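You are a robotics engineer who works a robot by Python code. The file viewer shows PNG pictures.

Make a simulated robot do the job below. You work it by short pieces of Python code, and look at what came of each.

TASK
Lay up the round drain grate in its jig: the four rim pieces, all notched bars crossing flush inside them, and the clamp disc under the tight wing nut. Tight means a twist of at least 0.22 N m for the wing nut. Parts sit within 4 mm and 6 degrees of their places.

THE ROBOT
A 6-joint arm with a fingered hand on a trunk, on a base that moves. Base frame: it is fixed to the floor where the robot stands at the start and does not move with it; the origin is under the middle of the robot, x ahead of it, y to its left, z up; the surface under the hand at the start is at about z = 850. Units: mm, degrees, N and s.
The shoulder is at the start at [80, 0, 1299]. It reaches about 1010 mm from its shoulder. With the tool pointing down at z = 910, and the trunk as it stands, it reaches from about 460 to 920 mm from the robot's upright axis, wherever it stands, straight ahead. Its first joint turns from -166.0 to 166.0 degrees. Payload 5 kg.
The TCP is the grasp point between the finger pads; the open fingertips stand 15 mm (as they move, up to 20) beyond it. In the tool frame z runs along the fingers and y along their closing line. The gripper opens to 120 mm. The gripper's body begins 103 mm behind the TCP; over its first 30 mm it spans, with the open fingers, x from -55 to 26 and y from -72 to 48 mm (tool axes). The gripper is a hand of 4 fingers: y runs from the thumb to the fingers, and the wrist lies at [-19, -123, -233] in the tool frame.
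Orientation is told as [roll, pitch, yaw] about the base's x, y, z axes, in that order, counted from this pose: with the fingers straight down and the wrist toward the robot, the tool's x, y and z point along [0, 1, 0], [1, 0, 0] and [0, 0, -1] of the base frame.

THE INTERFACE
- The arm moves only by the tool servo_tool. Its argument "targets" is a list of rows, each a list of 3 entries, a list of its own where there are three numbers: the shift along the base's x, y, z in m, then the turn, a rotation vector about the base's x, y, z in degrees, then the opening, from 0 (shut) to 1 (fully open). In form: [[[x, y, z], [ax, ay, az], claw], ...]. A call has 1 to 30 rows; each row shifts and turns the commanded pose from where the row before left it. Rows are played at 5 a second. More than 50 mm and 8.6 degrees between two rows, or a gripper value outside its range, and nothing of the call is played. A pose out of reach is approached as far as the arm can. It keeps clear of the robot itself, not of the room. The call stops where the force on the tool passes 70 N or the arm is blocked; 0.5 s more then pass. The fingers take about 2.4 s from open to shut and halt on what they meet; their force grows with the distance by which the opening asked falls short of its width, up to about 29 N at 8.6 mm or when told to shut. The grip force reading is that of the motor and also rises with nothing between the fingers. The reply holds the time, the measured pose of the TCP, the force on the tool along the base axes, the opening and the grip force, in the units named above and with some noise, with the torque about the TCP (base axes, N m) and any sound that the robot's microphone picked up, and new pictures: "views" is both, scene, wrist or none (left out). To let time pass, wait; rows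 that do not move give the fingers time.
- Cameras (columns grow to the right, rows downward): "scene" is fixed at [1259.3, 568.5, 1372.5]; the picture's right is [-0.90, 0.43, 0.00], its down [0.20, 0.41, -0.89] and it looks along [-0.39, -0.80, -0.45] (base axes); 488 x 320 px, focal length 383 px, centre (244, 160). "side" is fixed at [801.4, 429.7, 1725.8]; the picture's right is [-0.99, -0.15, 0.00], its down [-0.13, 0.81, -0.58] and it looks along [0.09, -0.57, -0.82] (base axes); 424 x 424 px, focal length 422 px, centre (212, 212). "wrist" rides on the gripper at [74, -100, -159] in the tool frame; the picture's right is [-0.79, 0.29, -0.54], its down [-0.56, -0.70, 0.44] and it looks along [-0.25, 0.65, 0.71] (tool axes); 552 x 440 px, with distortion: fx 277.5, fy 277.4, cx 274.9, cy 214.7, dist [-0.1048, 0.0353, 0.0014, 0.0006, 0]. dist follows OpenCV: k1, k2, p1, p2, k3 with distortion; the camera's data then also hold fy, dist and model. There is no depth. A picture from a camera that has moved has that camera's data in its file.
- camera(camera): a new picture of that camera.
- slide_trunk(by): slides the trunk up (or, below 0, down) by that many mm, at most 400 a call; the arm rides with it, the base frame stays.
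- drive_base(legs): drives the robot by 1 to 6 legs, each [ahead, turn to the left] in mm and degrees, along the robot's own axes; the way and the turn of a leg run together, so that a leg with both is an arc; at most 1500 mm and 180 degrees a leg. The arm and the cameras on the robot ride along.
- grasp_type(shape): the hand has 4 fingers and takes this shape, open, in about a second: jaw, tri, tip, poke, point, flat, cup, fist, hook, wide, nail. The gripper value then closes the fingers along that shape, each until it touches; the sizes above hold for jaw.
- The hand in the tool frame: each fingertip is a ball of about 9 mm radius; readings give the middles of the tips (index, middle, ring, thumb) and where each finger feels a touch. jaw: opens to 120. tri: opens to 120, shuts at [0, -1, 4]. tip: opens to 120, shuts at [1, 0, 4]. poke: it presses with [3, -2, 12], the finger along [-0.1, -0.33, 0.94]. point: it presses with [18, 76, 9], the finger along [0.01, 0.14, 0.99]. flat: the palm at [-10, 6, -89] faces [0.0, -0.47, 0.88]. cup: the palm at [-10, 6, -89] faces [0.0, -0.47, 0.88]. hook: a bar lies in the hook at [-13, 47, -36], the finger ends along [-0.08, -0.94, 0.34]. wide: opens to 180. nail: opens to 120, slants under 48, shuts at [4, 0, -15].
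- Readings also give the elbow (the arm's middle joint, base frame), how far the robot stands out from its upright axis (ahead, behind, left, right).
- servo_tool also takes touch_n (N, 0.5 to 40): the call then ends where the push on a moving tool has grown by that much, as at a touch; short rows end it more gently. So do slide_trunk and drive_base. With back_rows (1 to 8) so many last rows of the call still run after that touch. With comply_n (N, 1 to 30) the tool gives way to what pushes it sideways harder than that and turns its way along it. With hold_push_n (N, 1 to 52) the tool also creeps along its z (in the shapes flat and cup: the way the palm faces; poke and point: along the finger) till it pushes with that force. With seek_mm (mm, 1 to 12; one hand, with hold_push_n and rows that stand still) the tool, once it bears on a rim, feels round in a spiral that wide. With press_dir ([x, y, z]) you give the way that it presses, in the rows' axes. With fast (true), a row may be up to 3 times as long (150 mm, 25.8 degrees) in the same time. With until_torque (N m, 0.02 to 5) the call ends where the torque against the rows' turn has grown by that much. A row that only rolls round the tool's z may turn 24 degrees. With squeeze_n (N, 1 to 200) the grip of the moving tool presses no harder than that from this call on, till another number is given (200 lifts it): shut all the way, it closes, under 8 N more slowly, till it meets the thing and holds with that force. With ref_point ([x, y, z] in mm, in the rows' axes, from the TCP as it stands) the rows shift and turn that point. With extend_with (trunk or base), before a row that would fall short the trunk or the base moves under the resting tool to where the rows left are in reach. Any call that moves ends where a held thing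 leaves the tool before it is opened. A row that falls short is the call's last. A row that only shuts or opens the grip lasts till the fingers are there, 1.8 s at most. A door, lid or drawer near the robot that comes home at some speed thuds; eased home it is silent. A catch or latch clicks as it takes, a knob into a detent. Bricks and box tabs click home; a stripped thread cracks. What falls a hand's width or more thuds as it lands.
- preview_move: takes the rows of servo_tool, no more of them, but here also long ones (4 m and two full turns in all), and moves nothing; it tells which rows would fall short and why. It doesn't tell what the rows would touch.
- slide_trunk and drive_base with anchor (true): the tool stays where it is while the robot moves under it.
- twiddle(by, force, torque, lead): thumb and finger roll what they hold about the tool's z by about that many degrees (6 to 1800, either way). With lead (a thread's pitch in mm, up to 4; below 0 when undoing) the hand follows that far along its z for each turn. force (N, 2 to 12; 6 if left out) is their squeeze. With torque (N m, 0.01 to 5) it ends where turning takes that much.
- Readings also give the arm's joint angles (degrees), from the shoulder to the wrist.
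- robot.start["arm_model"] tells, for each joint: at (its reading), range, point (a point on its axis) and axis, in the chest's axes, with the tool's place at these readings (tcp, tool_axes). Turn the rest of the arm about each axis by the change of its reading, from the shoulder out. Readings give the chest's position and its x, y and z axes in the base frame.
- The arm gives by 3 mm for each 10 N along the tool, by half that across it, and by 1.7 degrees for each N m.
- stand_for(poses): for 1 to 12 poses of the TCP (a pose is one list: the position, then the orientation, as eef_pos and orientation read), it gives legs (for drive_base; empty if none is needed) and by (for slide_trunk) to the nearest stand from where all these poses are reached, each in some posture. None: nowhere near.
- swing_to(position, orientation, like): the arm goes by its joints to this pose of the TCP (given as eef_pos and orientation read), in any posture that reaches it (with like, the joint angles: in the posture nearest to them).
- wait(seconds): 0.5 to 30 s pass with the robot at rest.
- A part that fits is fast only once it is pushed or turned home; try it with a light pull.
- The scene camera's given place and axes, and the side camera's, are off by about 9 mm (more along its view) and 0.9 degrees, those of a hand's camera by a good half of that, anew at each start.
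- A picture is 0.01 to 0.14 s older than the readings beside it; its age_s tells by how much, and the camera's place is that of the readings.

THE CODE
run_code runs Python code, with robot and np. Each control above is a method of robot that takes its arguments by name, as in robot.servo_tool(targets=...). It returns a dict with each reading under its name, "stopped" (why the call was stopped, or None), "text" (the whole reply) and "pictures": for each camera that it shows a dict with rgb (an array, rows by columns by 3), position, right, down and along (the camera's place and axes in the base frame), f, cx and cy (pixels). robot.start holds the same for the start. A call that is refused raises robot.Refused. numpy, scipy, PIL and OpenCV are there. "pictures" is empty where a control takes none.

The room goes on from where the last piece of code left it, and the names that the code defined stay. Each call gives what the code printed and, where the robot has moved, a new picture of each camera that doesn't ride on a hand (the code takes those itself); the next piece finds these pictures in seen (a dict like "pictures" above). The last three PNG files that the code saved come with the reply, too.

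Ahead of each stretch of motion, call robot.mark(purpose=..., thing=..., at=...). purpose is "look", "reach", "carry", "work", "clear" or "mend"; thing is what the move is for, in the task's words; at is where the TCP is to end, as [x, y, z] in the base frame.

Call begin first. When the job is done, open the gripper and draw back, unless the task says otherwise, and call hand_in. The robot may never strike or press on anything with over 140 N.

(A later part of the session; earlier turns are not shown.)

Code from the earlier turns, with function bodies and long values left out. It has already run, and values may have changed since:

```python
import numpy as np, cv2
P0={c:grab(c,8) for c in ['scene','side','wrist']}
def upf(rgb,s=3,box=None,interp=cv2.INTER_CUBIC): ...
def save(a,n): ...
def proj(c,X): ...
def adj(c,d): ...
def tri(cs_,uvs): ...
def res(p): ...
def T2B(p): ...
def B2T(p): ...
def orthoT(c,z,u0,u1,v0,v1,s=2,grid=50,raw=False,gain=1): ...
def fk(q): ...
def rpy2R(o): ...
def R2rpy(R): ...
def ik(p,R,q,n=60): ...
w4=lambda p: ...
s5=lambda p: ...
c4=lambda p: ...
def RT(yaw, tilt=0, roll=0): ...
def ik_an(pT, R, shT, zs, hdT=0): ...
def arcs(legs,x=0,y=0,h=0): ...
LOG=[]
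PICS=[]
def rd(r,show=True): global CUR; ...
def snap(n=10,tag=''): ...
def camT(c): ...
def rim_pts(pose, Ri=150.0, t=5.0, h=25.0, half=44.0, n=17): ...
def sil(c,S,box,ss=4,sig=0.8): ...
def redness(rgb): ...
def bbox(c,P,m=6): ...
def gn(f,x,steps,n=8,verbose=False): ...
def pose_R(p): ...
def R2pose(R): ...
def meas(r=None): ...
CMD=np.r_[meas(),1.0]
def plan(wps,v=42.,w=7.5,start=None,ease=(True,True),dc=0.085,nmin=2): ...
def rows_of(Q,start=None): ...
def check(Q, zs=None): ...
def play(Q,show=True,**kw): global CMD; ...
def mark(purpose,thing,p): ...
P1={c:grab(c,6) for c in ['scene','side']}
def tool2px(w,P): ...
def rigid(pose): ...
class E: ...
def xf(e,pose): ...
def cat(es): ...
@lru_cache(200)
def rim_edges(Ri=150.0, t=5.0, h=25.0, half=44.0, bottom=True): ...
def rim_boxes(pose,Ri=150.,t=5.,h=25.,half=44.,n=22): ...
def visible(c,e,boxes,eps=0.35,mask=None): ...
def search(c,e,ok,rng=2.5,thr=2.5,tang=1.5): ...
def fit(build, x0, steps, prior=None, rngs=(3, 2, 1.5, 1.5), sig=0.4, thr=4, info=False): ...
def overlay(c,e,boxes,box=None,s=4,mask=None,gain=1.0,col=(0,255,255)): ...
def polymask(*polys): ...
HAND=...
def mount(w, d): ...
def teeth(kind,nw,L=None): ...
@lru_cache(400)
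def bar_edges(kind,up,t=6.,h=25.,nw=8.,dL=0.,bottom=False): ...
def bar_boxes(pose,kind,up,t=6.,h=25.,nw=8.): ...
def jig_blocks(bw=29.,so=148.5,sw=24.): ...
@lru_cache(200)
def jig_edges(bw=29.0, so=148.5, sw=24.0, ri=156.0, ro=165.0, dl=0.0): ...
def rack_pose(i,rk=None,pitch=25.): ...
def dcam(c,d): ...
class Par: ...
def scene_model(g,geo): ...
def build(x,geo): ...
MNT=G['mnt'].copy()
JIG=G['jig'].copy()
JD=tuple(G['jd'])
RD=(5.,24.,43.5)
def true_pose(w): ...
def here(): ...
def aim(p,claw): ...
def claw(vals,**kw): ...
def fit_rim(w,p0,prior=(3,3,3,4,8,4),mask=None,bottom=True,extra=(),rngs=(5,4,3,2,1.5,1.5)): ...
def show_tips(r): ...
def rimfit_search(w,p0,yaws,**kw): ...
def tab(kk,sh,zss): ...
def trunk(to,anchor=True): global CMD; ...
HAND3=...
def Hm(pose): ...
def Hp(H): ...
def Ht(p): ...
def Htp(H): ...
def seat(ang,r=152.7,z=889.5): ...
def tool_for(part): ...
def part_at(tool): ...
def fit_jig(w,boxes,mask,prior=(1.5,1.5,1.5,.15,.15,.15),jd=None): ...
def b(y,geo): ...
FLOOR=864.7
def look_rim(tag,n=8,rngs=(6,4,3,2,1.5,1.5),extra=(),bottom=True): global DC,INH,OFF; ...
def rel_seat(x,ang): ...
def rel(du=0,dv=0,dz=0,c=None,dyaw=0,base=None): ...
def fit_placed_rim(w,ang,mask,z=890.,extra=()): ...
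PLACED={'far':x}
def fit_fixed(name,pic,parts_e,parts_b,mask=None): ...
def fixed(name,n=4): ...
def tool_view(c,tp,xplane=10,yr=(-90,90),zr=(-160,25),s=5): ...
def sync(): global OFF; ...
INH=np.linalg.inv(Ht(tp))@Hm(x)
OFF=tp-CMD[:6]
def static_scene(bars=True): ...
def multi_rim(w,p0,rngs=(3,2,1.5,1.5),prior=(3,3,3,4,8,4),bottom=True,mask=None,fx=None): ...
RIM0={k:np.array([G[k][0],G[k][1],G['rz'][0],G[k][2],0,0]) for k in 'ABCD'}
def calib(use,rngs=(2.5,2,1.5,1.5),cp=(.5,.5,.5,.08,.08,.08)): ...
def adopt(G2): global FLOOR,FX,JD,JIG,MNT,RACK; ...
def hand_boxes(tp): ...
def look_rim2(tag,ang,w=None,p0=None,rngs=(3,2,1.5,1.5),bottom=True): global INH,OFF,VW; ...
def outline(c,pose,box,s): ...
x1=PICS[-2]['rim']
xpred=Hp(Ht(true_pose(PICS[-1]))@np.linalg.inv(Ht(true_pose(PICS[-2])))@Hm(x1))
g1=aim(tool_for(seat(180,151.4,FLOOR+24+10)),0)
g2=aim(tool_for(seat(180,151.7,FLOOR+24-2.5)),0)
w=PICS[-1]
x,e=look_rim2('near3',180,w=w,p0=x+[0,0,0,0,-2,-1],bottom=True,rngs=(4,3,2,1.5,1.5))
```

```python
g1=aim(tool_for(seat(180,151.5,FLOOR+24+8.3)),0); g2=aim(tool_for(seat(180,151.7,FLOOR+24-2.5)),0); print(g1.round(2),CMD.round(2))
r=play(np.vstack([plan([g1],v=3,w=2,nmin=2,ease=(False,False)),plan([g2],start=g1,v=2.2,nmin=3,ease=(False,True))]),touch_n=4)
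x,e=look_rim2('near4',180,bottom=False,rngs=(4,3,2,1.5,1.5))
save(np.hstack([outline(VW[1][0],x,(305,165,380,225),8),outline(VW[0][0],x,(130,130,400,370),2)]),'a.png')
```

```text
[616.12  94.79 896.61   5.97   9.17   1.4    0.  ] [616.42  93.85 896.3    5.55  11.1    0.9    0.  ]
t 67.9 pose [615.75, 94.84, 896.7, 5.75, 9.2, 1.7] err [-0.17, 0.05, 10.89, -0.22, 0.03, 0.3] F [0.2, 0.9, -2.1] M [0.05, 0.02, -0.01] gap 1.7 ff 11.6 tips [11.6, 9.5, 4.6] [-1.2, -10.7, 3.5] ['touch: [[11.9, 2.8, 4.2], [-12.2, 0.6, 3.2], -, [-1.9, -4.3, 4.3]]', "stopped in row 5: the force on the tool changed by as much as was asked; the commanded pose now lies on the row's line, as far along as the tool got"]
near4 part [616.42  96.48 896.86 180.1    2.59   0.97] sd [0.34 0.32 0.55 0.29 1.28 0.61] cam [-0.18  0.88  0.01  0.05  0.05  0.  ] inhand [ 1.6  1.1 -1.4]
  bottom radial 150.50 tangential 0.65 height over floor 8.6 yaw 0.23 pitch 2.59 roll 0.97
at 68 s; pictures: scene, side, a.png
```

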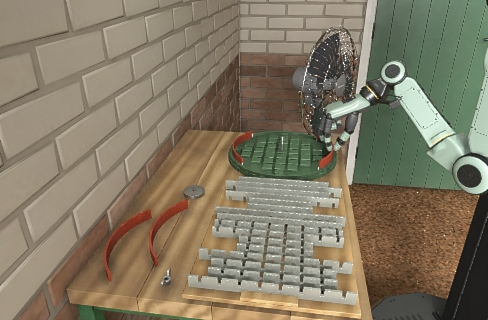

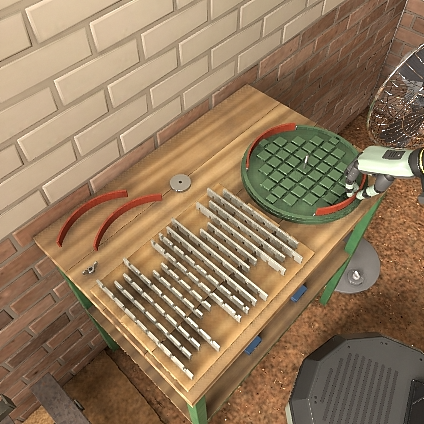

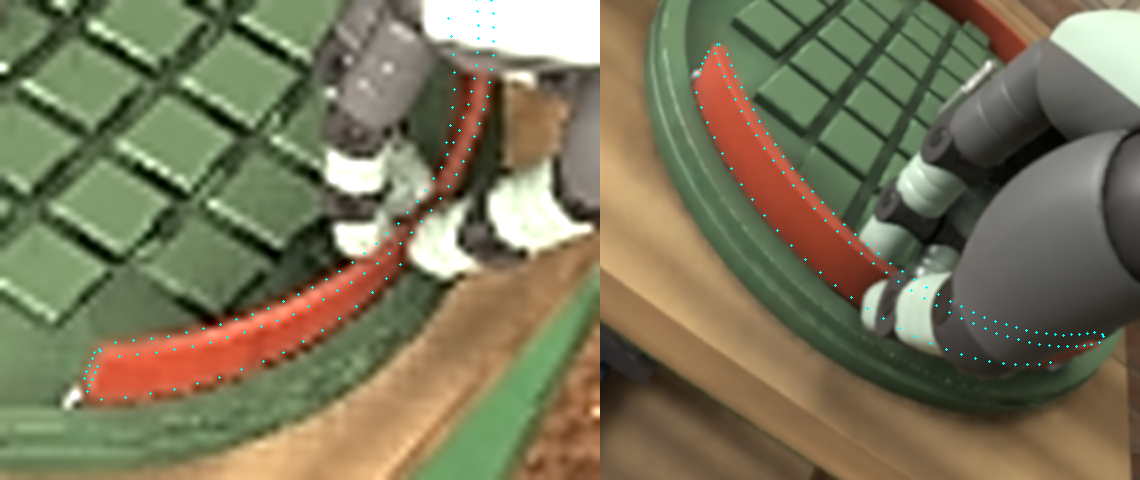

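```python
w=PICS[-1]
x,e=look_rim2('near4',180,w=w,p0=x+[0,0,-.5,0,-1.5,-.5],bottom=True,rngs=(4,3,2,1.5,1.5))
def ov2(c,x,box,s,gain=1.4):
    im=np.ascontiguousarray(upf(c['rgb']*gain,s,box))
    for e,col in ((xf(rim_edges(150.,*RD),x),(0,255,255)),(xf(jig_edges(*JD),[*JIG,0,0]),(255,255,0))):
        ok,_=visible(c,e,rim_boxes(x,150.,*RD))
        for p in (proj(c,e['P'][ok])-box[:2]+0.5)*s-0.5: cv2.circle(im,(int(p[0]),int(p[1])),1,col,-1)
    return im
save(ov2(VW[0][0],x,(290,270,420,350),10),'a.png')
save(ov2(VW[0][0],x,(160,140,300,310),6),'b.png')
```

```text
near4 part [616.39  97.07 896.18 179.49   0.67   0.27] sd [0.29 0.3  0.45 0.23 0.39 0.29] cam [-0.11  0.87  0.03  0.05  0.06  0.01] inhand [ 2.2  1.  -0.7]
  bottom radial 151.34 tangential -0.22 height over floor 7.9 yaw -0.37 pitch 0.67 roll 0.27
at 68 s; pictures: a.png, b.png
```

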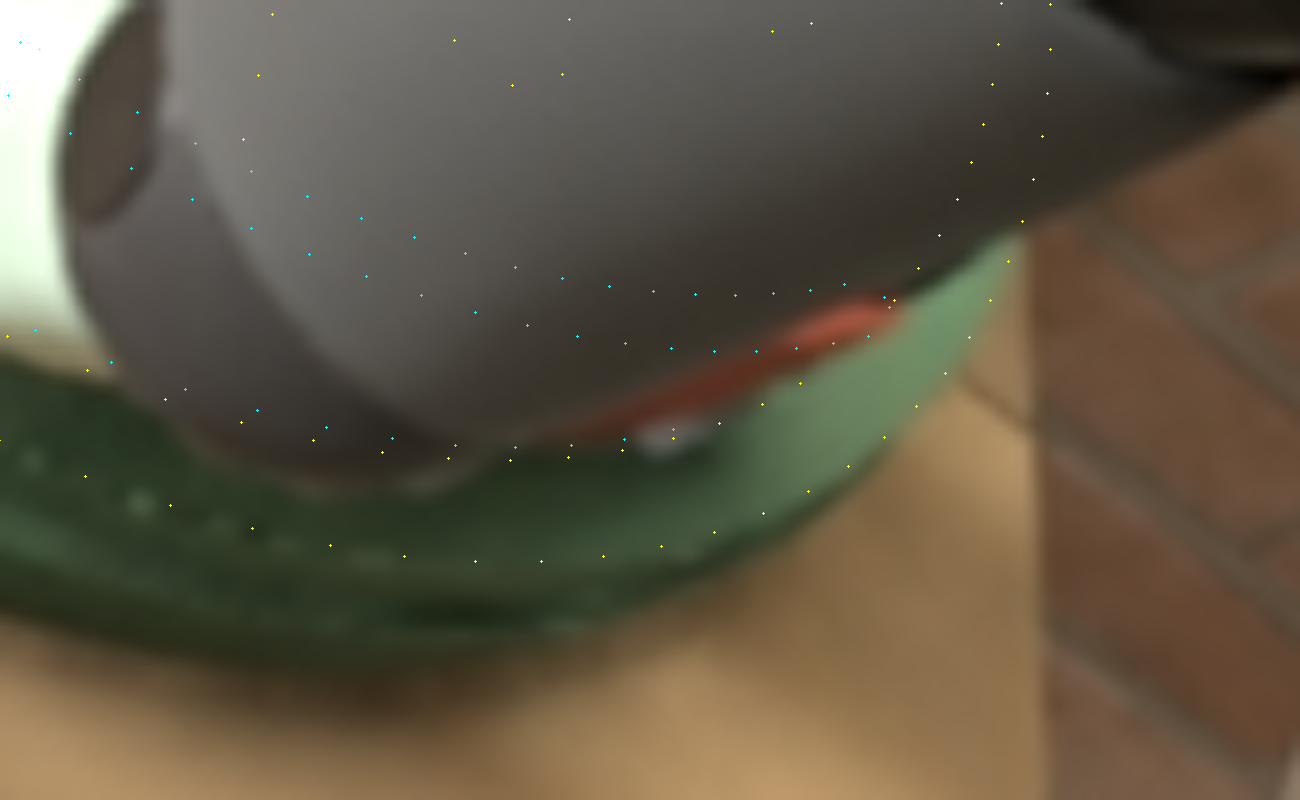

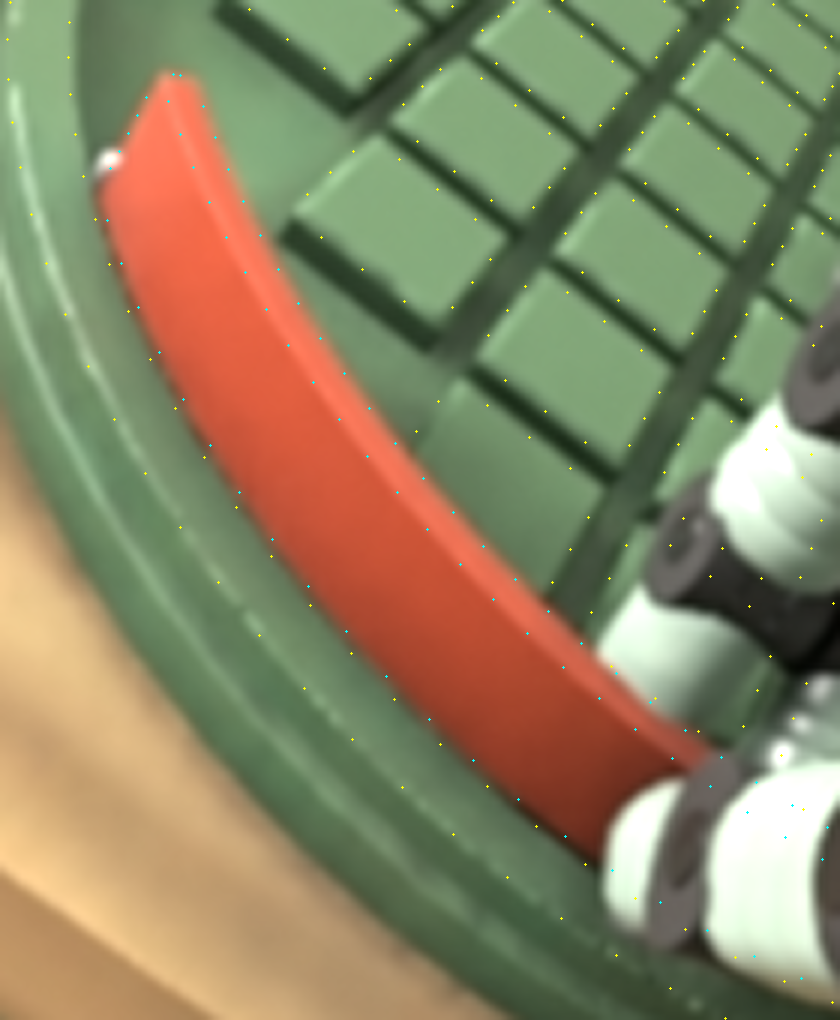

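```python
def polar(c,z,a0,a1,r0=140,r1=168,s=14,sa=11,gain=1.5):
    A,Rr=np.meshgrid(np.radians(np.arange(a0,a1,1/sa)+JIG[3]),np.arange(r0,r1,1/s))
    P=np.stack([JIG[0]+Rr*np.cos(A),JIG[1]+Rr*np.sin(A),np.full(A.shape,z)],-1).reshape(-1,3)
    uv=proj(c,P).astype(np.float32); im=np.ascontiguousarray(np.clip(cv2.remap(np.asarray(c['rgb'],np.float32),uv[:,0].reshape(A.shape),uv[:,1].reshape(A.shape),cv2.INTER_CUBIC)*gain,0,255).astype(np.uint8))
    for r_ in range(int(r0/5+1)*5,int(r1),5):
        cv2.putText(im,str(r_),(2,int((r_-r0)*s)+4),0,.4,(0,255,255),1)
        for a in range(int(a0/5+1)*5,int(a1),5): cv2.drawMarker(im,(int((a-a0)*sa),int((r_-r0)*s)),(0,255,255),cv2.MARKER_CROSS,5,1)
    for a in range(int(a0/5+1)*5,int(a1),10): cv2.putText(im,str(a),(int((a-a0)*sa)-10,11),0,.4,(0,255,255),1)
    return im
zl=JIG[2]+JD[5]
save(np.vstack([polar(dcam(mount(q,MNT),[0,0.4,-0.2,0.03,0.04,0]),zl,115,235) for q in PICS[-3:]]),'a.png')
```

```text
at 68 s; pictures: a.png
```

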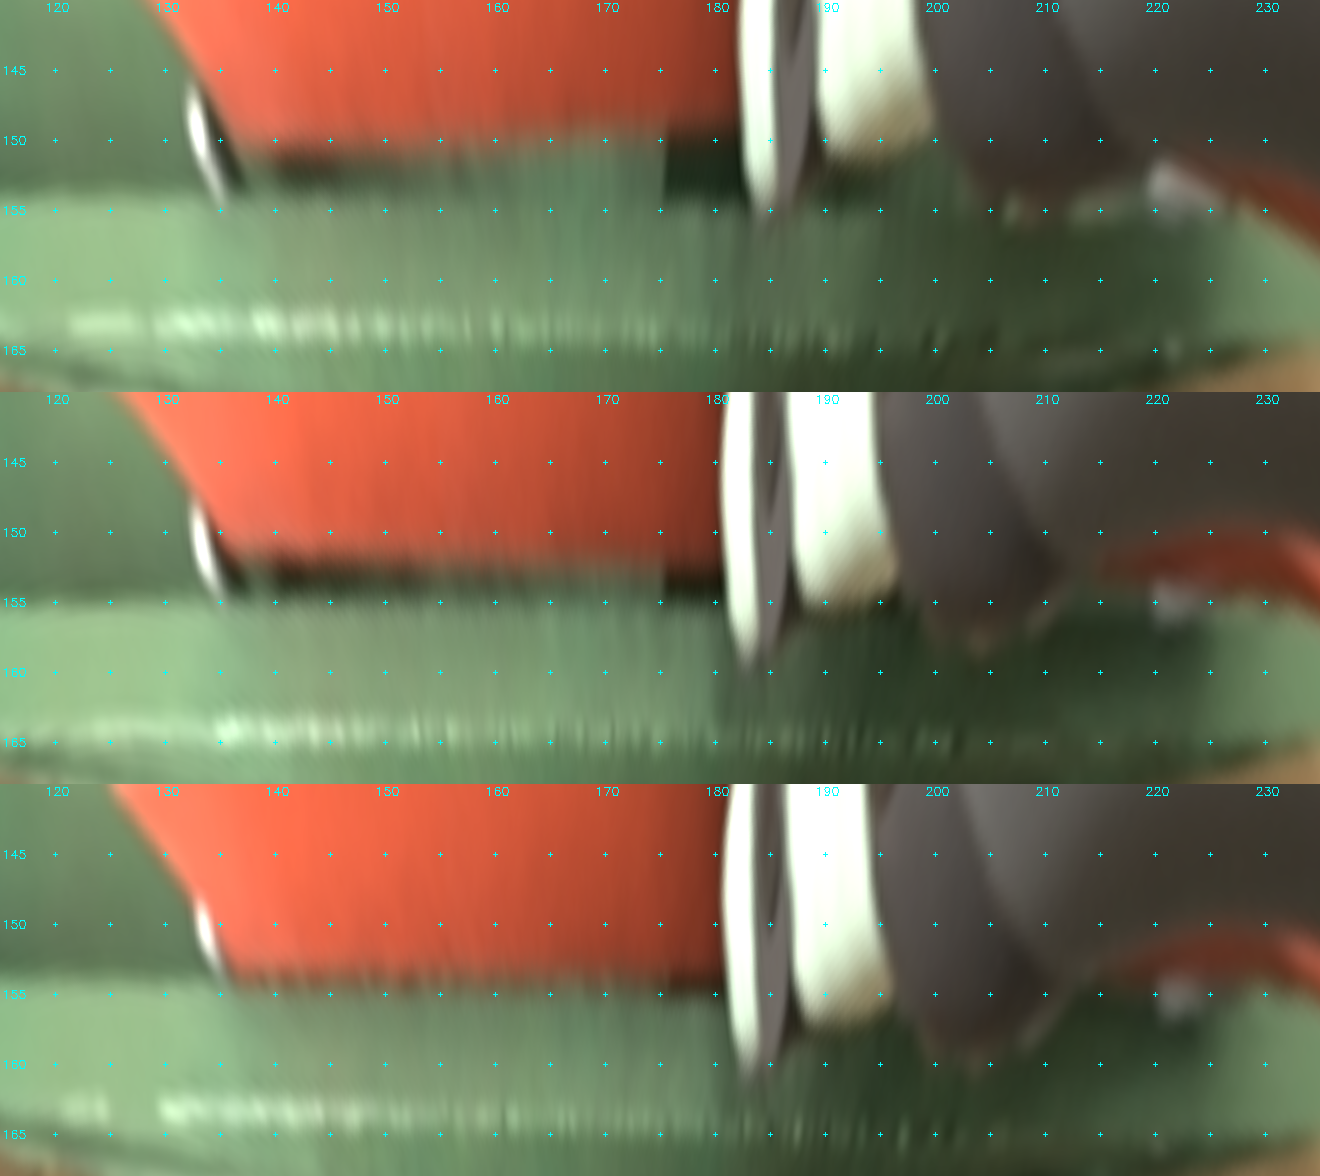

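```python
g1=rel(0.5,-0.25,0,dyaw=-0.25); g2=rel(0.4,-0.25,-10.5,dyaw=-0.25)
r=play(np.vstack([[g1],plan([g2],start=g1,v=2.2,nmin=3,ease=(False,True))]),touch_n=6)
x,e=look_rim2('near5',180,bottom=False,rngs=(4,3,2,1.5,1.5))
save(np.hstack([outline(VW[1][0],x,(305,165,380,225),8),outline(VW[0][0],x,(130,130,400,370),2)]),'a.png')
```

```text
t 69.8 pose [615.17, 94.09, 890.0, 5.45, 9.0, 1.7] err [-0.98, -0.5, 3.8, -0.05, -0.2, 0.0] F [-0.1, -1.1, -1.1] M [-0.03, 0.03, 0.01] gap 1.5 ff 12.0 tips [11.6, 9.5, 4.6] [-1.2, -10.7, 3.5] ['touch: [[12.0, 2.8, 4.2], [-11.7, 0.6, 3.3], -, [-0.2, -2.9, 4.9]]', "stopped in row 7: the force on the tool changed by as much as was asked; the commanded pose now lies on the row's line, as far along as the tool got"]
near5 part [616.49  96.87 890.88 180.09   2.95   1.92] sd [0.36 0.32 0.56 0.3  1.3  0.62] cam [ 0.27 -0.22 -0.67  0.08  0.06 -0.04] inhand [ 1.7  1.4 -1.2]
  bottom radial 150.28 tangential 0.66 height over floor 2.6 yaw 0.23 pitch 2.95 roll 1.92
at 70 s; pictures: scene, side, a.png
```

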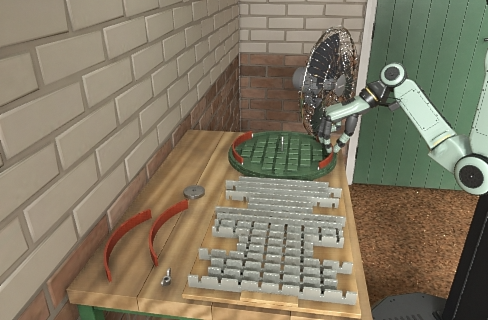

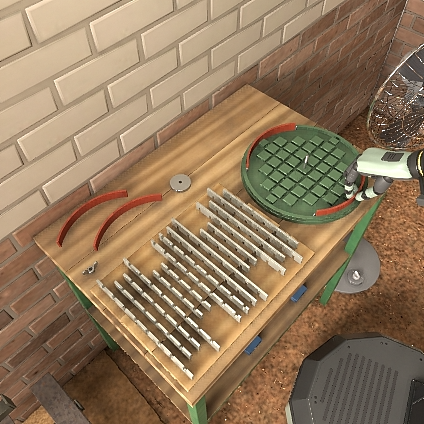

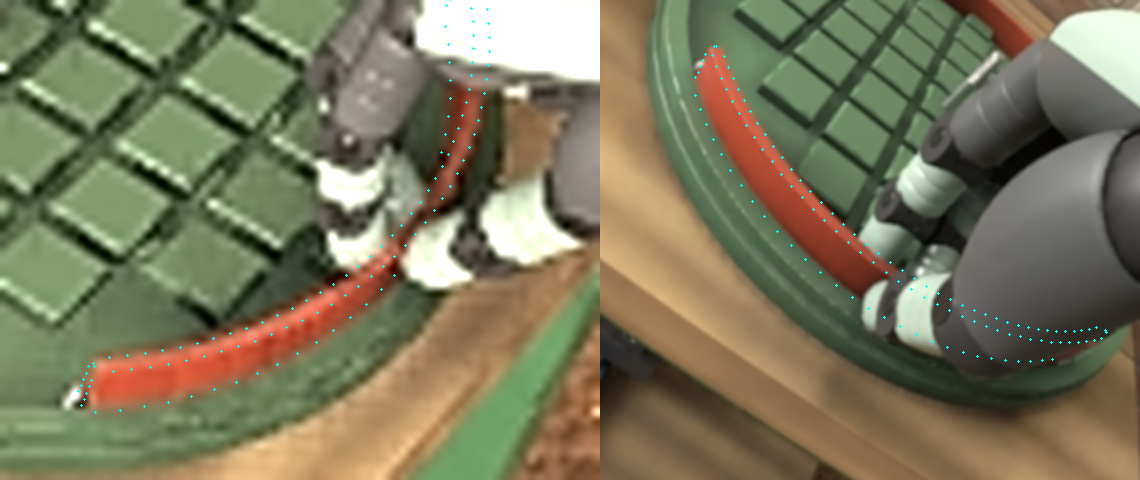

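```python
mark('work','rim piece',rel(-1.5,0,-1.5))
r=play([rel(-0.7,0,-1.2),rel(-1.6,0,-1.5)])
mark('clear','rim piece',rel(0,0,45))
r=claw([0.14],show=False)
g=rel(4,3,46,0.2); g[3:6]=[3,3,0]
r=play(plan([rel(0,0,18,0.16),g],v=20))
w=snap(8,'near_done'); w['mask']=HAND
def placed_rim(w,ang):
    y,st,vw,fx=multi_rim(w,seat(ang,152.4,FLOOR+24),rngs=(3,2,1.5,1.5),prior=(3,3,3,2,.7,.7),bottom=False,mask=HAND)
    print('cam',y[6:12].round(2),'sd',st['sd'][:6].round(2)); rel_seat(y[:6],ang); return y[:6],vw
x,VW=placed_rim(w,180); PLACED['near']=x; RIM0['N']=np.r_[x[:4],0,0]; w['parts']='ABFN'; w['rack']=set(range(16))
save(np.hstack([outline(VW[1][0],x,(305,165,380,225),8),outline(VW[0][0],x,(130,170,400,410),2)]),'a.png')
```

```text
t 70.2 pose [614.7, 93.89, 889.8, 5.45, 9.1, 1.6] err [1.13, -0.2, 1.3, 0.0, 0.1, -0.1] F [1.2, 0.2, 1.8] M [-0.03, 0.04, -0.01] gap 1.3 ff 11.6 tips [11.6, 9.5, 4.6] [-1.2, -10.7, 3.5] ['touch: [[11.9, 3.3, 3.8], [-10.9, 0.8, 3.1], -, [0.0, -5.1, 6.8]]']
t 73.8 pose [616.56, 96.85, 934.7, 3.05, 3.0, -0.2] err [-1.01, -0.24, 0.2, 0.05, -0.0, -0.2] F [0.6, -0.1, 0.3] M [0.01, -0.02, -0.05] gap 23.9 ff 0.0 tips [11.2, 20.8, 3.8] [-0.2, -21.5, 4.6] []
cam [-0.4   0.4  -0.16  0.1  -0.05  0.03] sd [0.19 0.26 0.31 0.15 0.32 0.17]
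  bottom radial 152.53 tangential -0.27 height over floor 0.6 yaw 0.02 pitch 0.15 roll 0.02
at 74 s; pictures: scene, side, a.png
```

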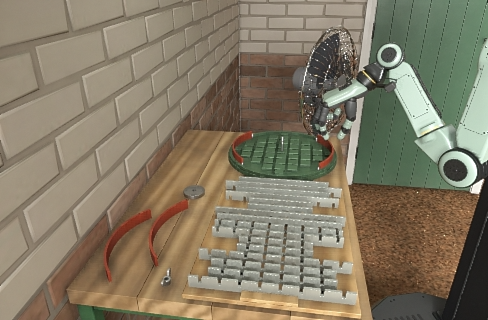

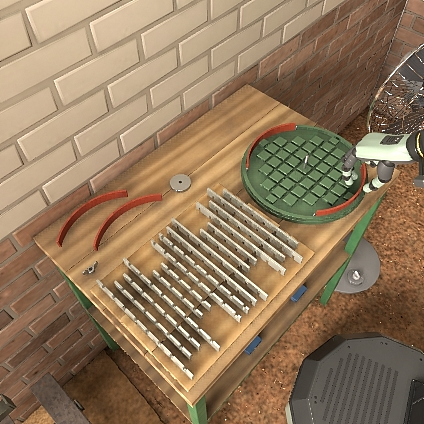

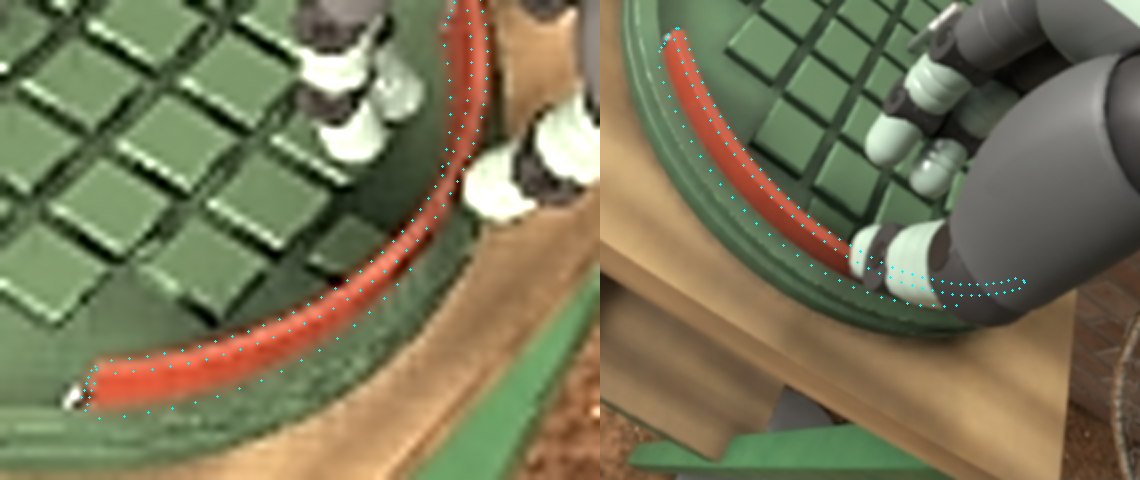

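```python
def pick_rim(k,parts,via=(),sq=15,yaw_off=0):
    global INH,OFF
    P=RIM0[k]; t=[P[0]-0.3,P[1],P[2]-0.7,P[3]+yaw_off,0,0]; g=aim(t,0.2); mark('reach','rim piece',g)
    Q=plan(list(via)+[rel(0,0,18,base=g)],v=42); print(check(Q)); pv=robot.preview_move(targets=rows_of(Q))['text']; assert pv.startswith('every'),pv
    r=play(Q); w=snap(8,'above'+k); w['mask']=HAND; w['parts']=parts; w['rack']=set(range(16)); h=sync()
    x,st,c=fit_rim(w,P,mask=HAND,prior=(3,3,2,2,.3,.3),rngs=(4,3,2,1.5,1.5)); print('seen',x.round(2),st['n'],st['med'])
    assert st['n']>30 and np.abs(x-P)[:3].max()<4
    t=[x[0]-0.3*np.cos(np.radians(x[3])),x[1]-0.3*np.sin(np.radians(x[3])),P[2]-0.7,x[3]+yaw_off,0,0]
    r=play(plan([aim(t,0.2)],v=9)); r=claw([0,0],squeeze_n=sq)
    w=snap(6,'grip'+k); tp=true_pose(w); print((tp-t).round(2))
    x,st,c=fit_rim(w,x,mask=HAND3,prior=(3,3,2,3,2,1)); print('held',x.round(2),st['n'],st['med'])
    INH=np.linalg.inv(Ht(tp))@Hm(x); OFF=tp-CMD[:6]; return x
sync()
x=pick_rim('B','ABFN',via=[np.r_[700,190,950,CMD[3:]],np.r_[985,490,930,0,0,0,0.2]])
tp=tool_for(seat(-90,151.6,FLOOR+24+19)); tp[4:]=[-3,0]; g=aim(tp,0); print(g.round(1))
Q=plan([rel(0,0,18),np.r_[CMD[0]-30,CMD[1]-50,935,-8,0,0,0],np.r_[890,250,960,-45,0,0,0],np.r_[800,20,958,-83,-2,0,0],np.r_[g[0]+2,g[1]+5,925,g[3:]],g],v=42); print(check(Q))
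pv=robot.preview_move(targets=rows_of(Q))['text']; print(pv.split('\n')[0])
```

```text
n 18 q4min 57 q6min -106 elbow 934 err 0.0 q5 -14..28 q7 -30..23
t 77.7 pose [1022.92, 522.61, 887.8, -0.45, -0.1, -0.1] err [0.17, 1.68, -4.14, 0.51, -0.02, -0.24] F [-0.1, -0.7, 0.1] M [-0.05, -0.02, 0.01] gap 23.9 ff 0.1 tips [11.2, 20.8, 3.8] [-0.2, -21.5, 4.6] []
seen [1022.32  520.81  874.33   -0.78   -0.02    0.03] 94 0.09201959970849849
t 79.0 pose [1022.81, 519.39, 877.4, -1.15, 0.3, 0.0] err [2.33, 0.47, -0.06, -0.01, 0.28, -0.22] F [0.2, -0.6, -0.5] M [-0.01, -0.03, -0.03] gap 23.9 ff 0.1 tips [11.2, 20.8, 3.8] [-0.2, -21.5, 4.6] []
t 80.7 pose [1022.64, 519.64, 877.1, -0.95, 0.3, 0.0] err [2.16, 0.72, -0.36, 0.19, 0.28, -0.22] F [-0.4, 0.2, 0.1] M [0.0, 0.0, 0.03] gap 0.6 ff 14.8 tips [10.6, 10.2, 4.7] [-0.2, -8.4, 2.5] ['mean force: [-0.11, 0.07, 0.06]', 'touch: [[10.2, 4.0, 4.7], [-10.8, 2.9, 3.7], -, [-1.3, -1.3, 3.3]]']
[-1.1  -0.52  2.37 -0.26  0.38  0.04]
held [1023.79  521.15  874.59   -0.98   -0.15    0.13] 79 0.12200106131774457
[766.3 -53.8 910.2 -90.3  -3.4   0.2   0. ]
n 19 q4min 58 q6min -112 elbow 990 err 0.0 q5 -35..-14 q7 23..52
every row is in reach
at 81 s; pictures: scene, side
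```

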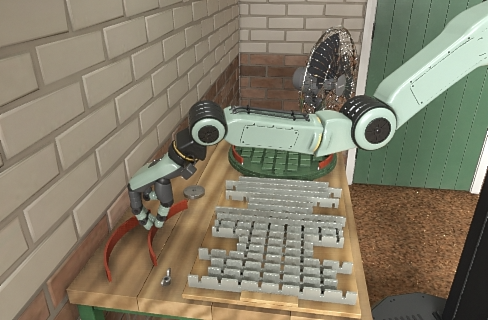

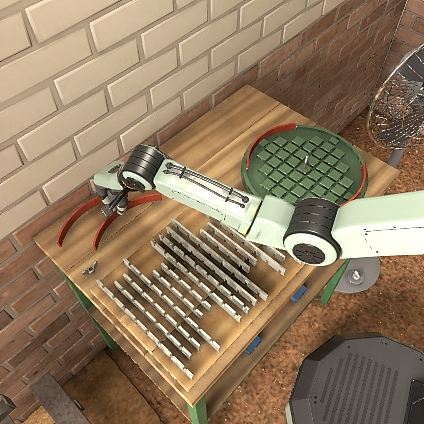

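```python
for l in LOG[-5:]: print(l['clock'],l['chest position'],l['joint angles'])
mark('mend','rim piece',rel(0,0,-3))
r=claw([0.09],show=False)
r=play([rel(0.3,0.3,-2),rel(0.5,0.5,-3)]); print(here().round(2))
r=claw([0,0],squeeze_n=15)
w=snap(6,'gripB2'); tp=true_pose(w); print(tp.round(2))
x,st,c=fit_rim(w,x,mask=HAND3,prior=(3,3,2,3,2,1)); print('held',x.round(2),st['n'],st['med'])
INH=np.linalg.inv(Ht(tp))@Hm(x); OFF=tp-CMD[:6]; print(INH[:3,3],OFF)
```

```text
72.3 [309.6, 85.6, 1342.2] [68.9, -8.3, 0.0, 133.7, 37.9, -95.2, -41.7]
73.8 [309.6, 85.5, 1342.2] [63.0, -2.0, 0.0, 139.8, 29.8, -106.1, -31.4]
77.7 [309.9, 85.5, 1342.2] [-2.8, 46.1, 0.0, 56.0, -13.8, -67.8, 22.7]
79.0 [309.7, 85.7, 1342.2] [-2.8, 44.9, 0.0, 56.3, -14.2, -66.5, 23.4]
80.7 [309.8, 85.7, 1342.2] [-2.8, 44.9, 0.0, 56.3, -14.2, -66.5, 23.4]
t 82.9 pose [1021.74, 521.32, 873.9, -1.05, 0.3, 0.0] err [0.76, 1.91, -0.56, 0.09, 0.28, -0.22] F [-1.0, 0.0, -0.2] M [-0.01, -0.01, 0.04] gap 11.2 ff 0.0 tips [10.6, 14.2, 5.2] [-0.2, -15.6, 3.8] []
[1021.86  521.2   874.4    -0.98    0.45   -0.01]
t 84.4 pose [1021.96, 521.35, 873.4, -1.05, 0.3, 0.0] err [0.98, 1.94, -1.06, 0.09, 0.28, -0.22] F [0.0, 1.2, 0.2] M [0.01, -0.04, -0.01] gap 0.6 ff 14.4 tips [11.0, 7.0, 5.4] [0.9, -9.7, 3.3] ['mean force: [0.29, -0.21, 0.19]', 'touch: [[10.9, 1.3, 4.0], [-10.7, 0.4, 3.8], -, [0.1, -3.5, 2.6]]']
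[1022.08  521.15  873.89   -1.      0.47    0.03]
held [1022.22  520.96  875.69   -0.64   -0.06    0.13] 79 0.09840379621061707
[-0.19090719  0.15576159 -1.80128113] [ 1.10931054  1.73838927 -0.57409969  0.13523151  0.44574935 -0.19658913]
at 84 s; pictures: scene, side
```

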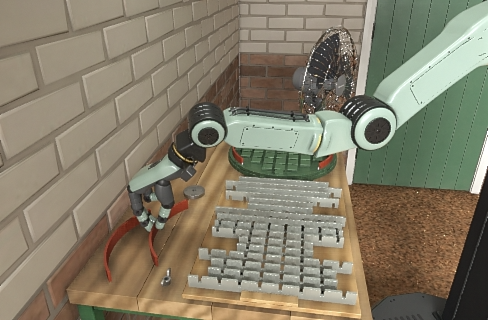

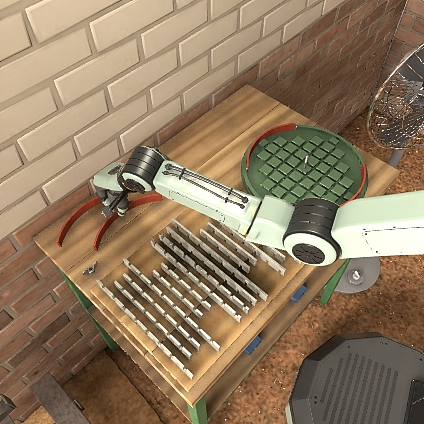

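```python
OFF=np.array([0,0.5,0,0.1,0.2,0])
tp=tool_for(seat(-90,151.6,FLOOR+24+29)); tp[4:]=[-3,0]; g=aim(tp,0); print(g.round(1))
Q=plan([rel(0,0,18),np.r_[CMD[0]-30,CMD[1]-50,935,-8,0,0,0],np.r_[890,250,958,-45,0,0,0],np.r_[795,10,956,-84,-2,0,0],rel(0,0,15,base=g),g],v=42); print(check(Q))
pv=robot.preview_move(targets=rows_of(Q))['text']; assert pv.startswith('every'),pv
mark('carry','rim piece',rel(0,0,-29,base=g)); r=play(Q); show_tips(r)
x,e=look_rim2('right1',-90,rngs=(10,8,6,4,3,2,1.5,1.5))
save(ov2(VW[0][0],x,(0,150,460,440),2.6,1.2),'a.png')
```

```text
[767.8 -55.6 915.5 -90.6  -3.2   0.    0. ]
n 20 q4min 58 q6min -112 elbow 992 err 0.0 q5 -35..-14 q7 23..51
t 88.9 pose [768.28, -53.75, 916.9, -90.75, -2.5, -0.7] err [0.43, 1.83, 1.39, -0.15, 0.7, -0.7] F [1.9, 3.2, -0.2] M [-0.3, 0.25, -0.07] gap 0.0 ff 15.1 tips [11.0, 7.0, 5.4] [0.9, -9.7, 3.3] ['touch: [[10.5, 0.9, 4.7], [-11.0, 1.1, 4.8], [-45.9, 36.8, -74.6], [-1.2, -2.5, 3.4]]']
['finger_gap: 0.0', 'finger_force: 15.1', 'fingertips: [[11.0, 7.0, 5.4], [-11.2, 8.8, 5.4], [-32.9, -5.5, -78.0], [0.9, -9.7, 3.3]]', 'touch: [[10.5, 0.9, 4.7], [-11.0, 1.1, 4.8], [-45.9, 36.8, -74.6], [-1.2, -2.5, 3.4]]']
right1 part [771.62 -54.72 917.07 -88.53   2.78  -0.66] sd [0.13 0.13 0.23 0.08 0.33 0.16] cam [ 3.57 -0.65  0.48 -0.   -0.02  0.03] inhand [-0.1  0.7 -0.1]
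  bottom radial 149.93 tangential 3.65 height over floor 28.8 yaw 1.61 pitch 2.78 roll -0.66
at 89 s; pictures: scene, side, a.png
```

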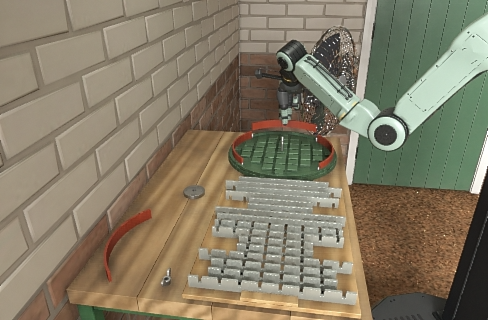

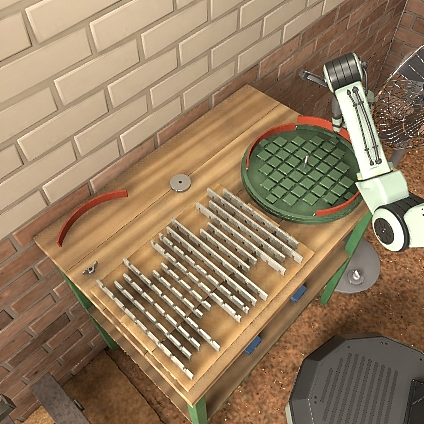

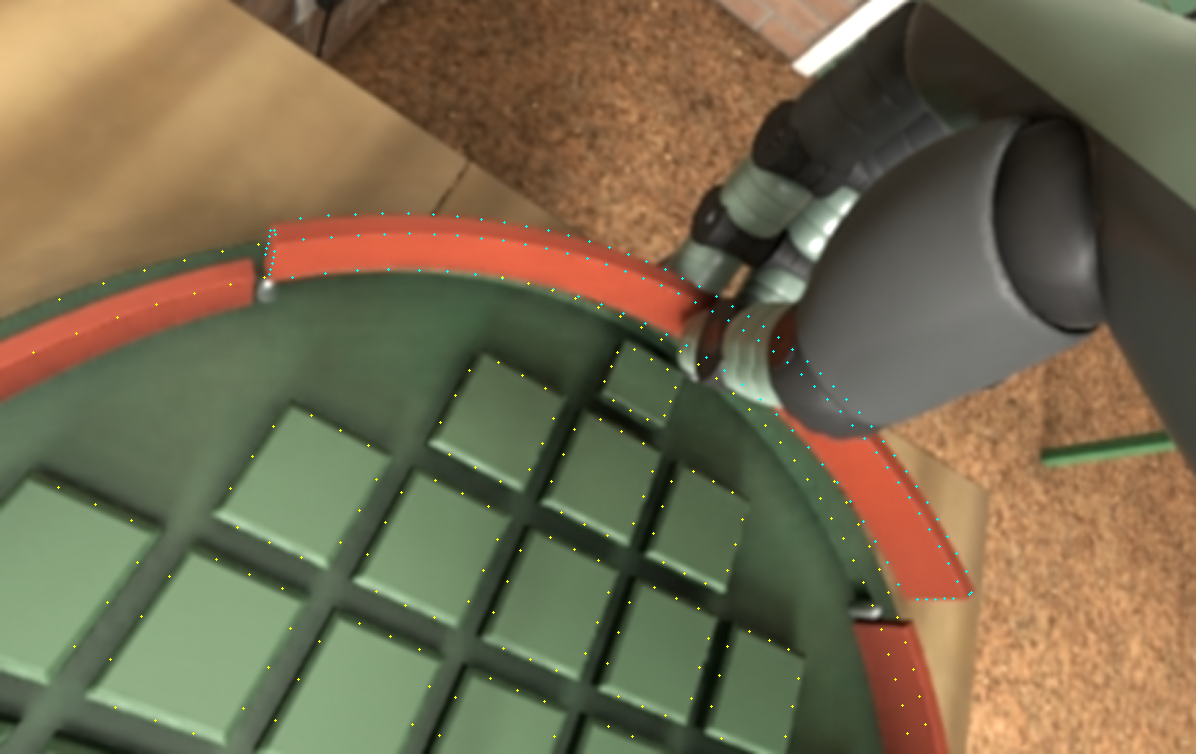

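```python
sc=VW[2][0]; si=VW[1][0]
H=Ht(true_pose(PICS[-1])); tpt=H[:3,:3]@[-45.9,36.8,-74.6]+H[:3,3]; print(tpt)
def markpt(c,rgb,box,s,pts):
    im=np.ascontiguousarray(upf(rgb*1.2,s,box))
    for p in (proj(c,pts)-box[:2]+0.5)*s: cv2.drawMarker(im,(int(p[0]),int(p[1])),(255,0,255),cv2.MARKER_CROSS,12,2)
    return im
save(np.hstack([markpt(sc,P1['scene']['rgb'],(260,10,380,160),5.5,[tpt]),markpt(sc,sc['rgb'],(260,10,380,160),5.5,[tpt])]),'a.png')
save(np.hstack([markpt(si,P0['side']['rgb'],(300,20,424,200),4,[tpt]),markpt(si,P1['side']['rgb'],(300,20,424,200),4,[tpt]),markpt(si,si['rgb'],(300,20,424,200),4,[tpt])]),'b.png')
save(upf(PICS[-1]['rgb']*1.2,2),'c.png')
```

```text
[722.37438765 -92.71437534 989.88702962]
at 89 s; pictures: a.png, b.png, c.png
```

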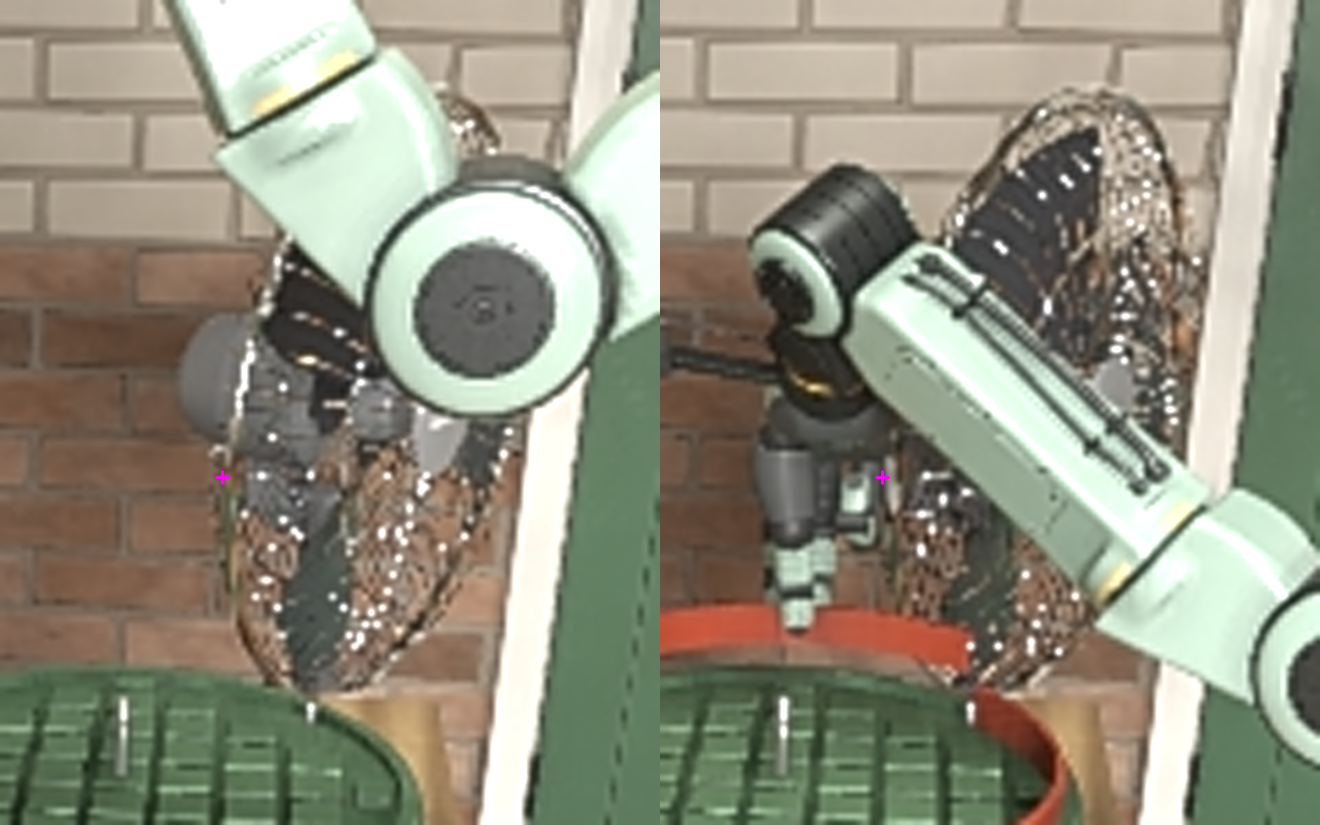

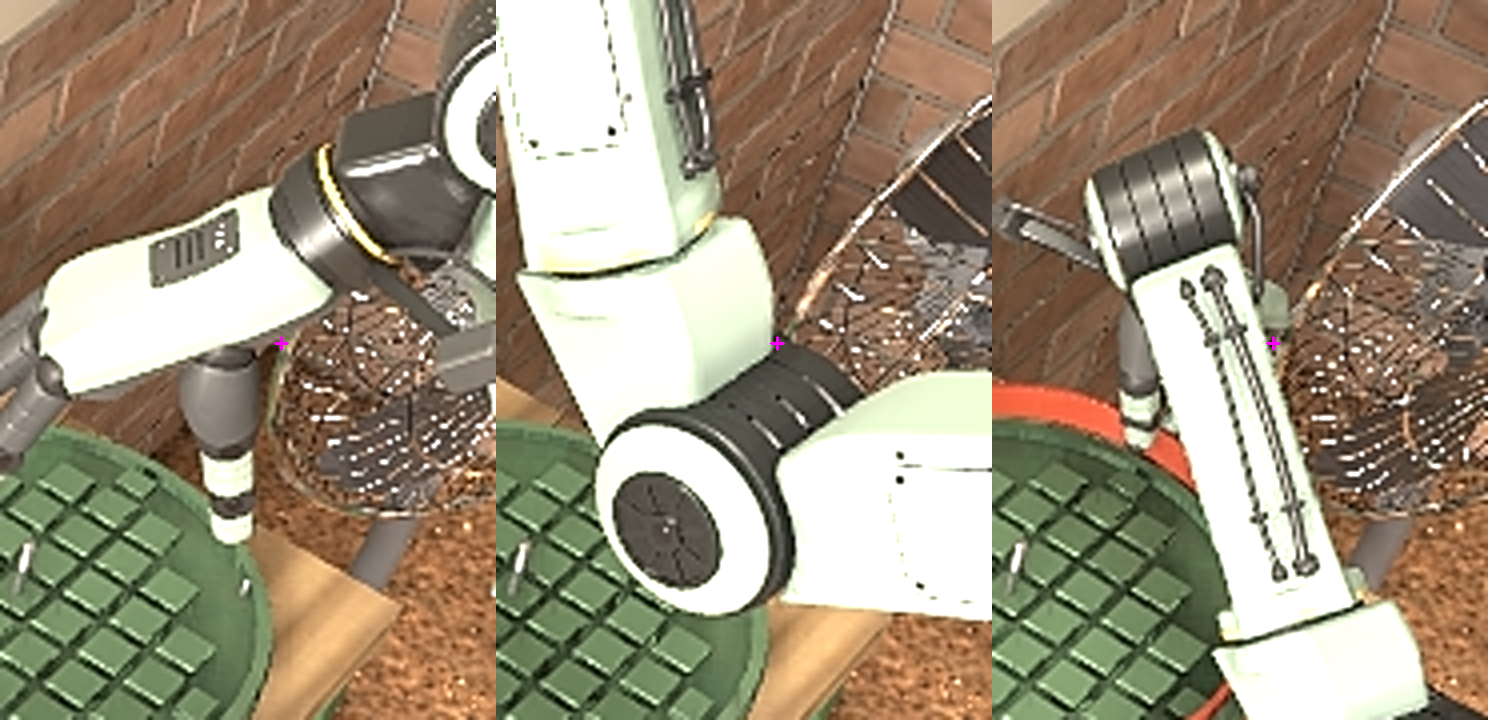

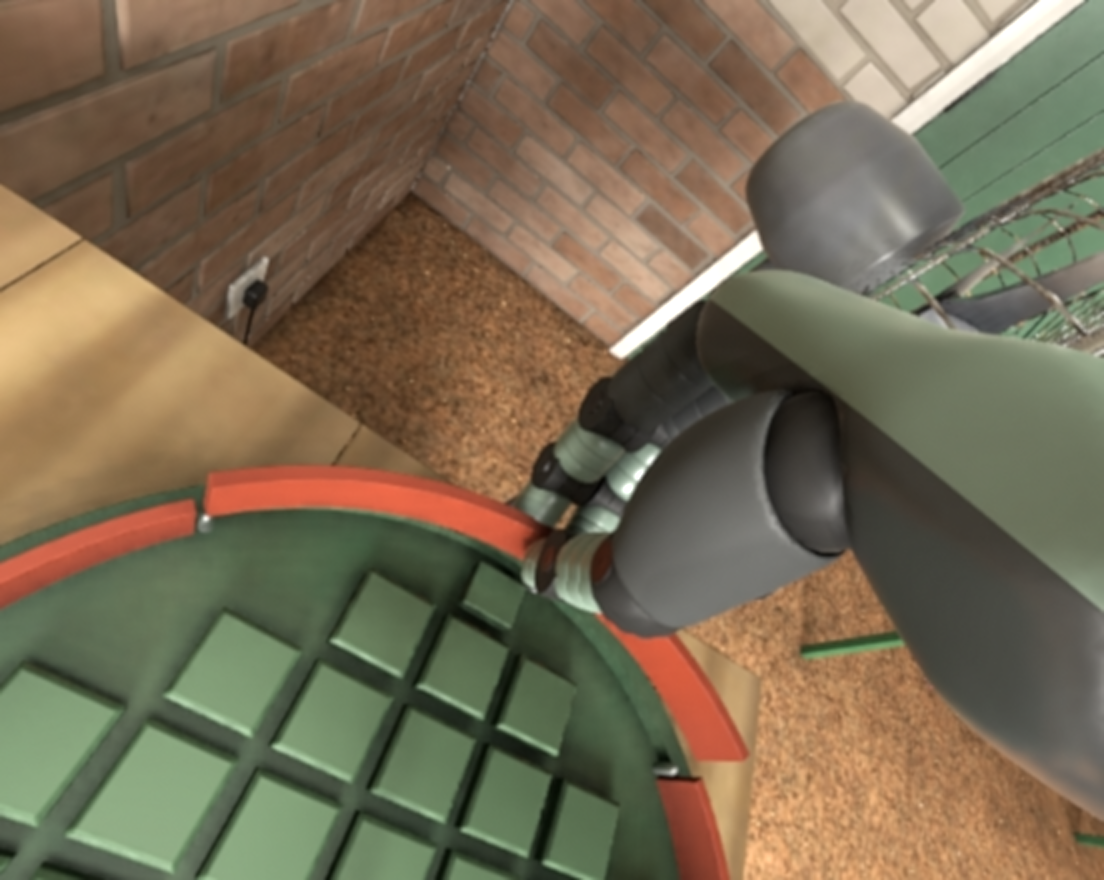

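```python
w=PICS[-1]; w['parts']='AFN'; w['rack']=set(range(16)); xr=w['rim'].copy()
byt={q['tag']:q for q in PICS}; byt['near4']['parts']='ABF'; byt['near4']['rack']=set(range(16))
def calib2(init=None,**kw):
    return calib([q for q in PICS if 'parts' in q],**kw)
G2=calib2(rngs=(5,4,3,2.5,2,1.5,1.5)); adopt(G2)
x,e=look_rim2('right1',-90,w=w,p0=xr,rngs=(4,3,2,1.5,1.5))
```

```text
mnt [-2.37  1.48 -5.59 -0.21 -0.26  0.2 ] +- [0.46 0.38 0.54 0.03 0.03 0.02]
jig [767.02  97.89 872.08   0.03] +- [0.19 0.19 0.73 0.03]
jd [ 28.47 147.9   23.3  155.04 164.37   1.11] +- [0.03 0.11 0.17 0.06 0.06 0.11]
rack [752.78 679.67 886.02  -0.05] +- [0.26 0.2  0.74 0.03]
A [1095.23  575.52  875.66   -0.23] +- [0.39 0.33 0.81 0.07]
B [1022.05  522.54  875.35   -0.7 ] +- [0.27 0.25 0.75 0.05]
C [1051.25  330.89  876.25  180.05] +- [0.31 0.26 0.76 0.07]
D [1026.43   41.18  875.79    2.33] +- [0.23 0.27 0.77 0.06]
F [922.48  98.51 887.41   2.17] +- [0.24 0.24 0.76 0.08]
N [614.91  97.61 889.87 180.16] +- [0.25 0.27 0.8  0.23]
n 9069 median px 0.199
start      [ 0.2  -0.23 -0.12 -0.05 -0.01 -0.06]
up         [ 0.14 -0.01 -0.03 -0.03 -0.04 -0.01]
driven     [ 0.32 -0.1   0.07 -0.   -0.07 -0.08]
aboveD2    [-0.36  0.55 -0.06  0.04  0.04 -0.02]
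tri        [-0.98  0.19  0.32  0.05  0.07 -0.02]
overFar    [ 0.03 -1.03 -0.03 -0.06  0.   -0.01]
far2       [ 0.81 -0.65 -0.38 -0.06 -0.02  0.01]
far_done   [ 0.25  0.22 -0.43 -0.    0.03  0.13]
aboveC     [-0.25  0.47  0.12  0.03  0.03  0.04]
near1      [-0.11  0.07  0.44  0.02 -0.05 -0.02]
near4      [0.04 0.34 0.14 0.03 0.04 0.02]
near_done  [-0.28  0.08  0.15  0.03 -0.03  0.02]
aboveB     [ 0.11  0.04  0.22 -0.01 -0.02 -0.01]
right1     [ 0.15 -0.08 -0.48  0.   -0.03  0.04]
side [-1.43  1.49  0.9  -0.04  0.03  0.08] 0.17189255775774814
scene [-2.52  1.36  0.3  -0.04 -0.02  0.07] 0.18332595636516041
right1 part [770.3  -53.23 918.   -88.11   2.44  -0.21] sd [0.14 0.13 0.23 0.08 0.33 0.16] cam [ 0.28 -0.12 -0.71  0.    0.    0.04] inhand [ 1.9 -0.3 -2.2]
  bottom radial 150.10 tangential 3.08 height over floor 27.9 yaw 1.86 pitch 2.44 roll -0.21
at 89 s; pictures: none, as the robot has not moved
```

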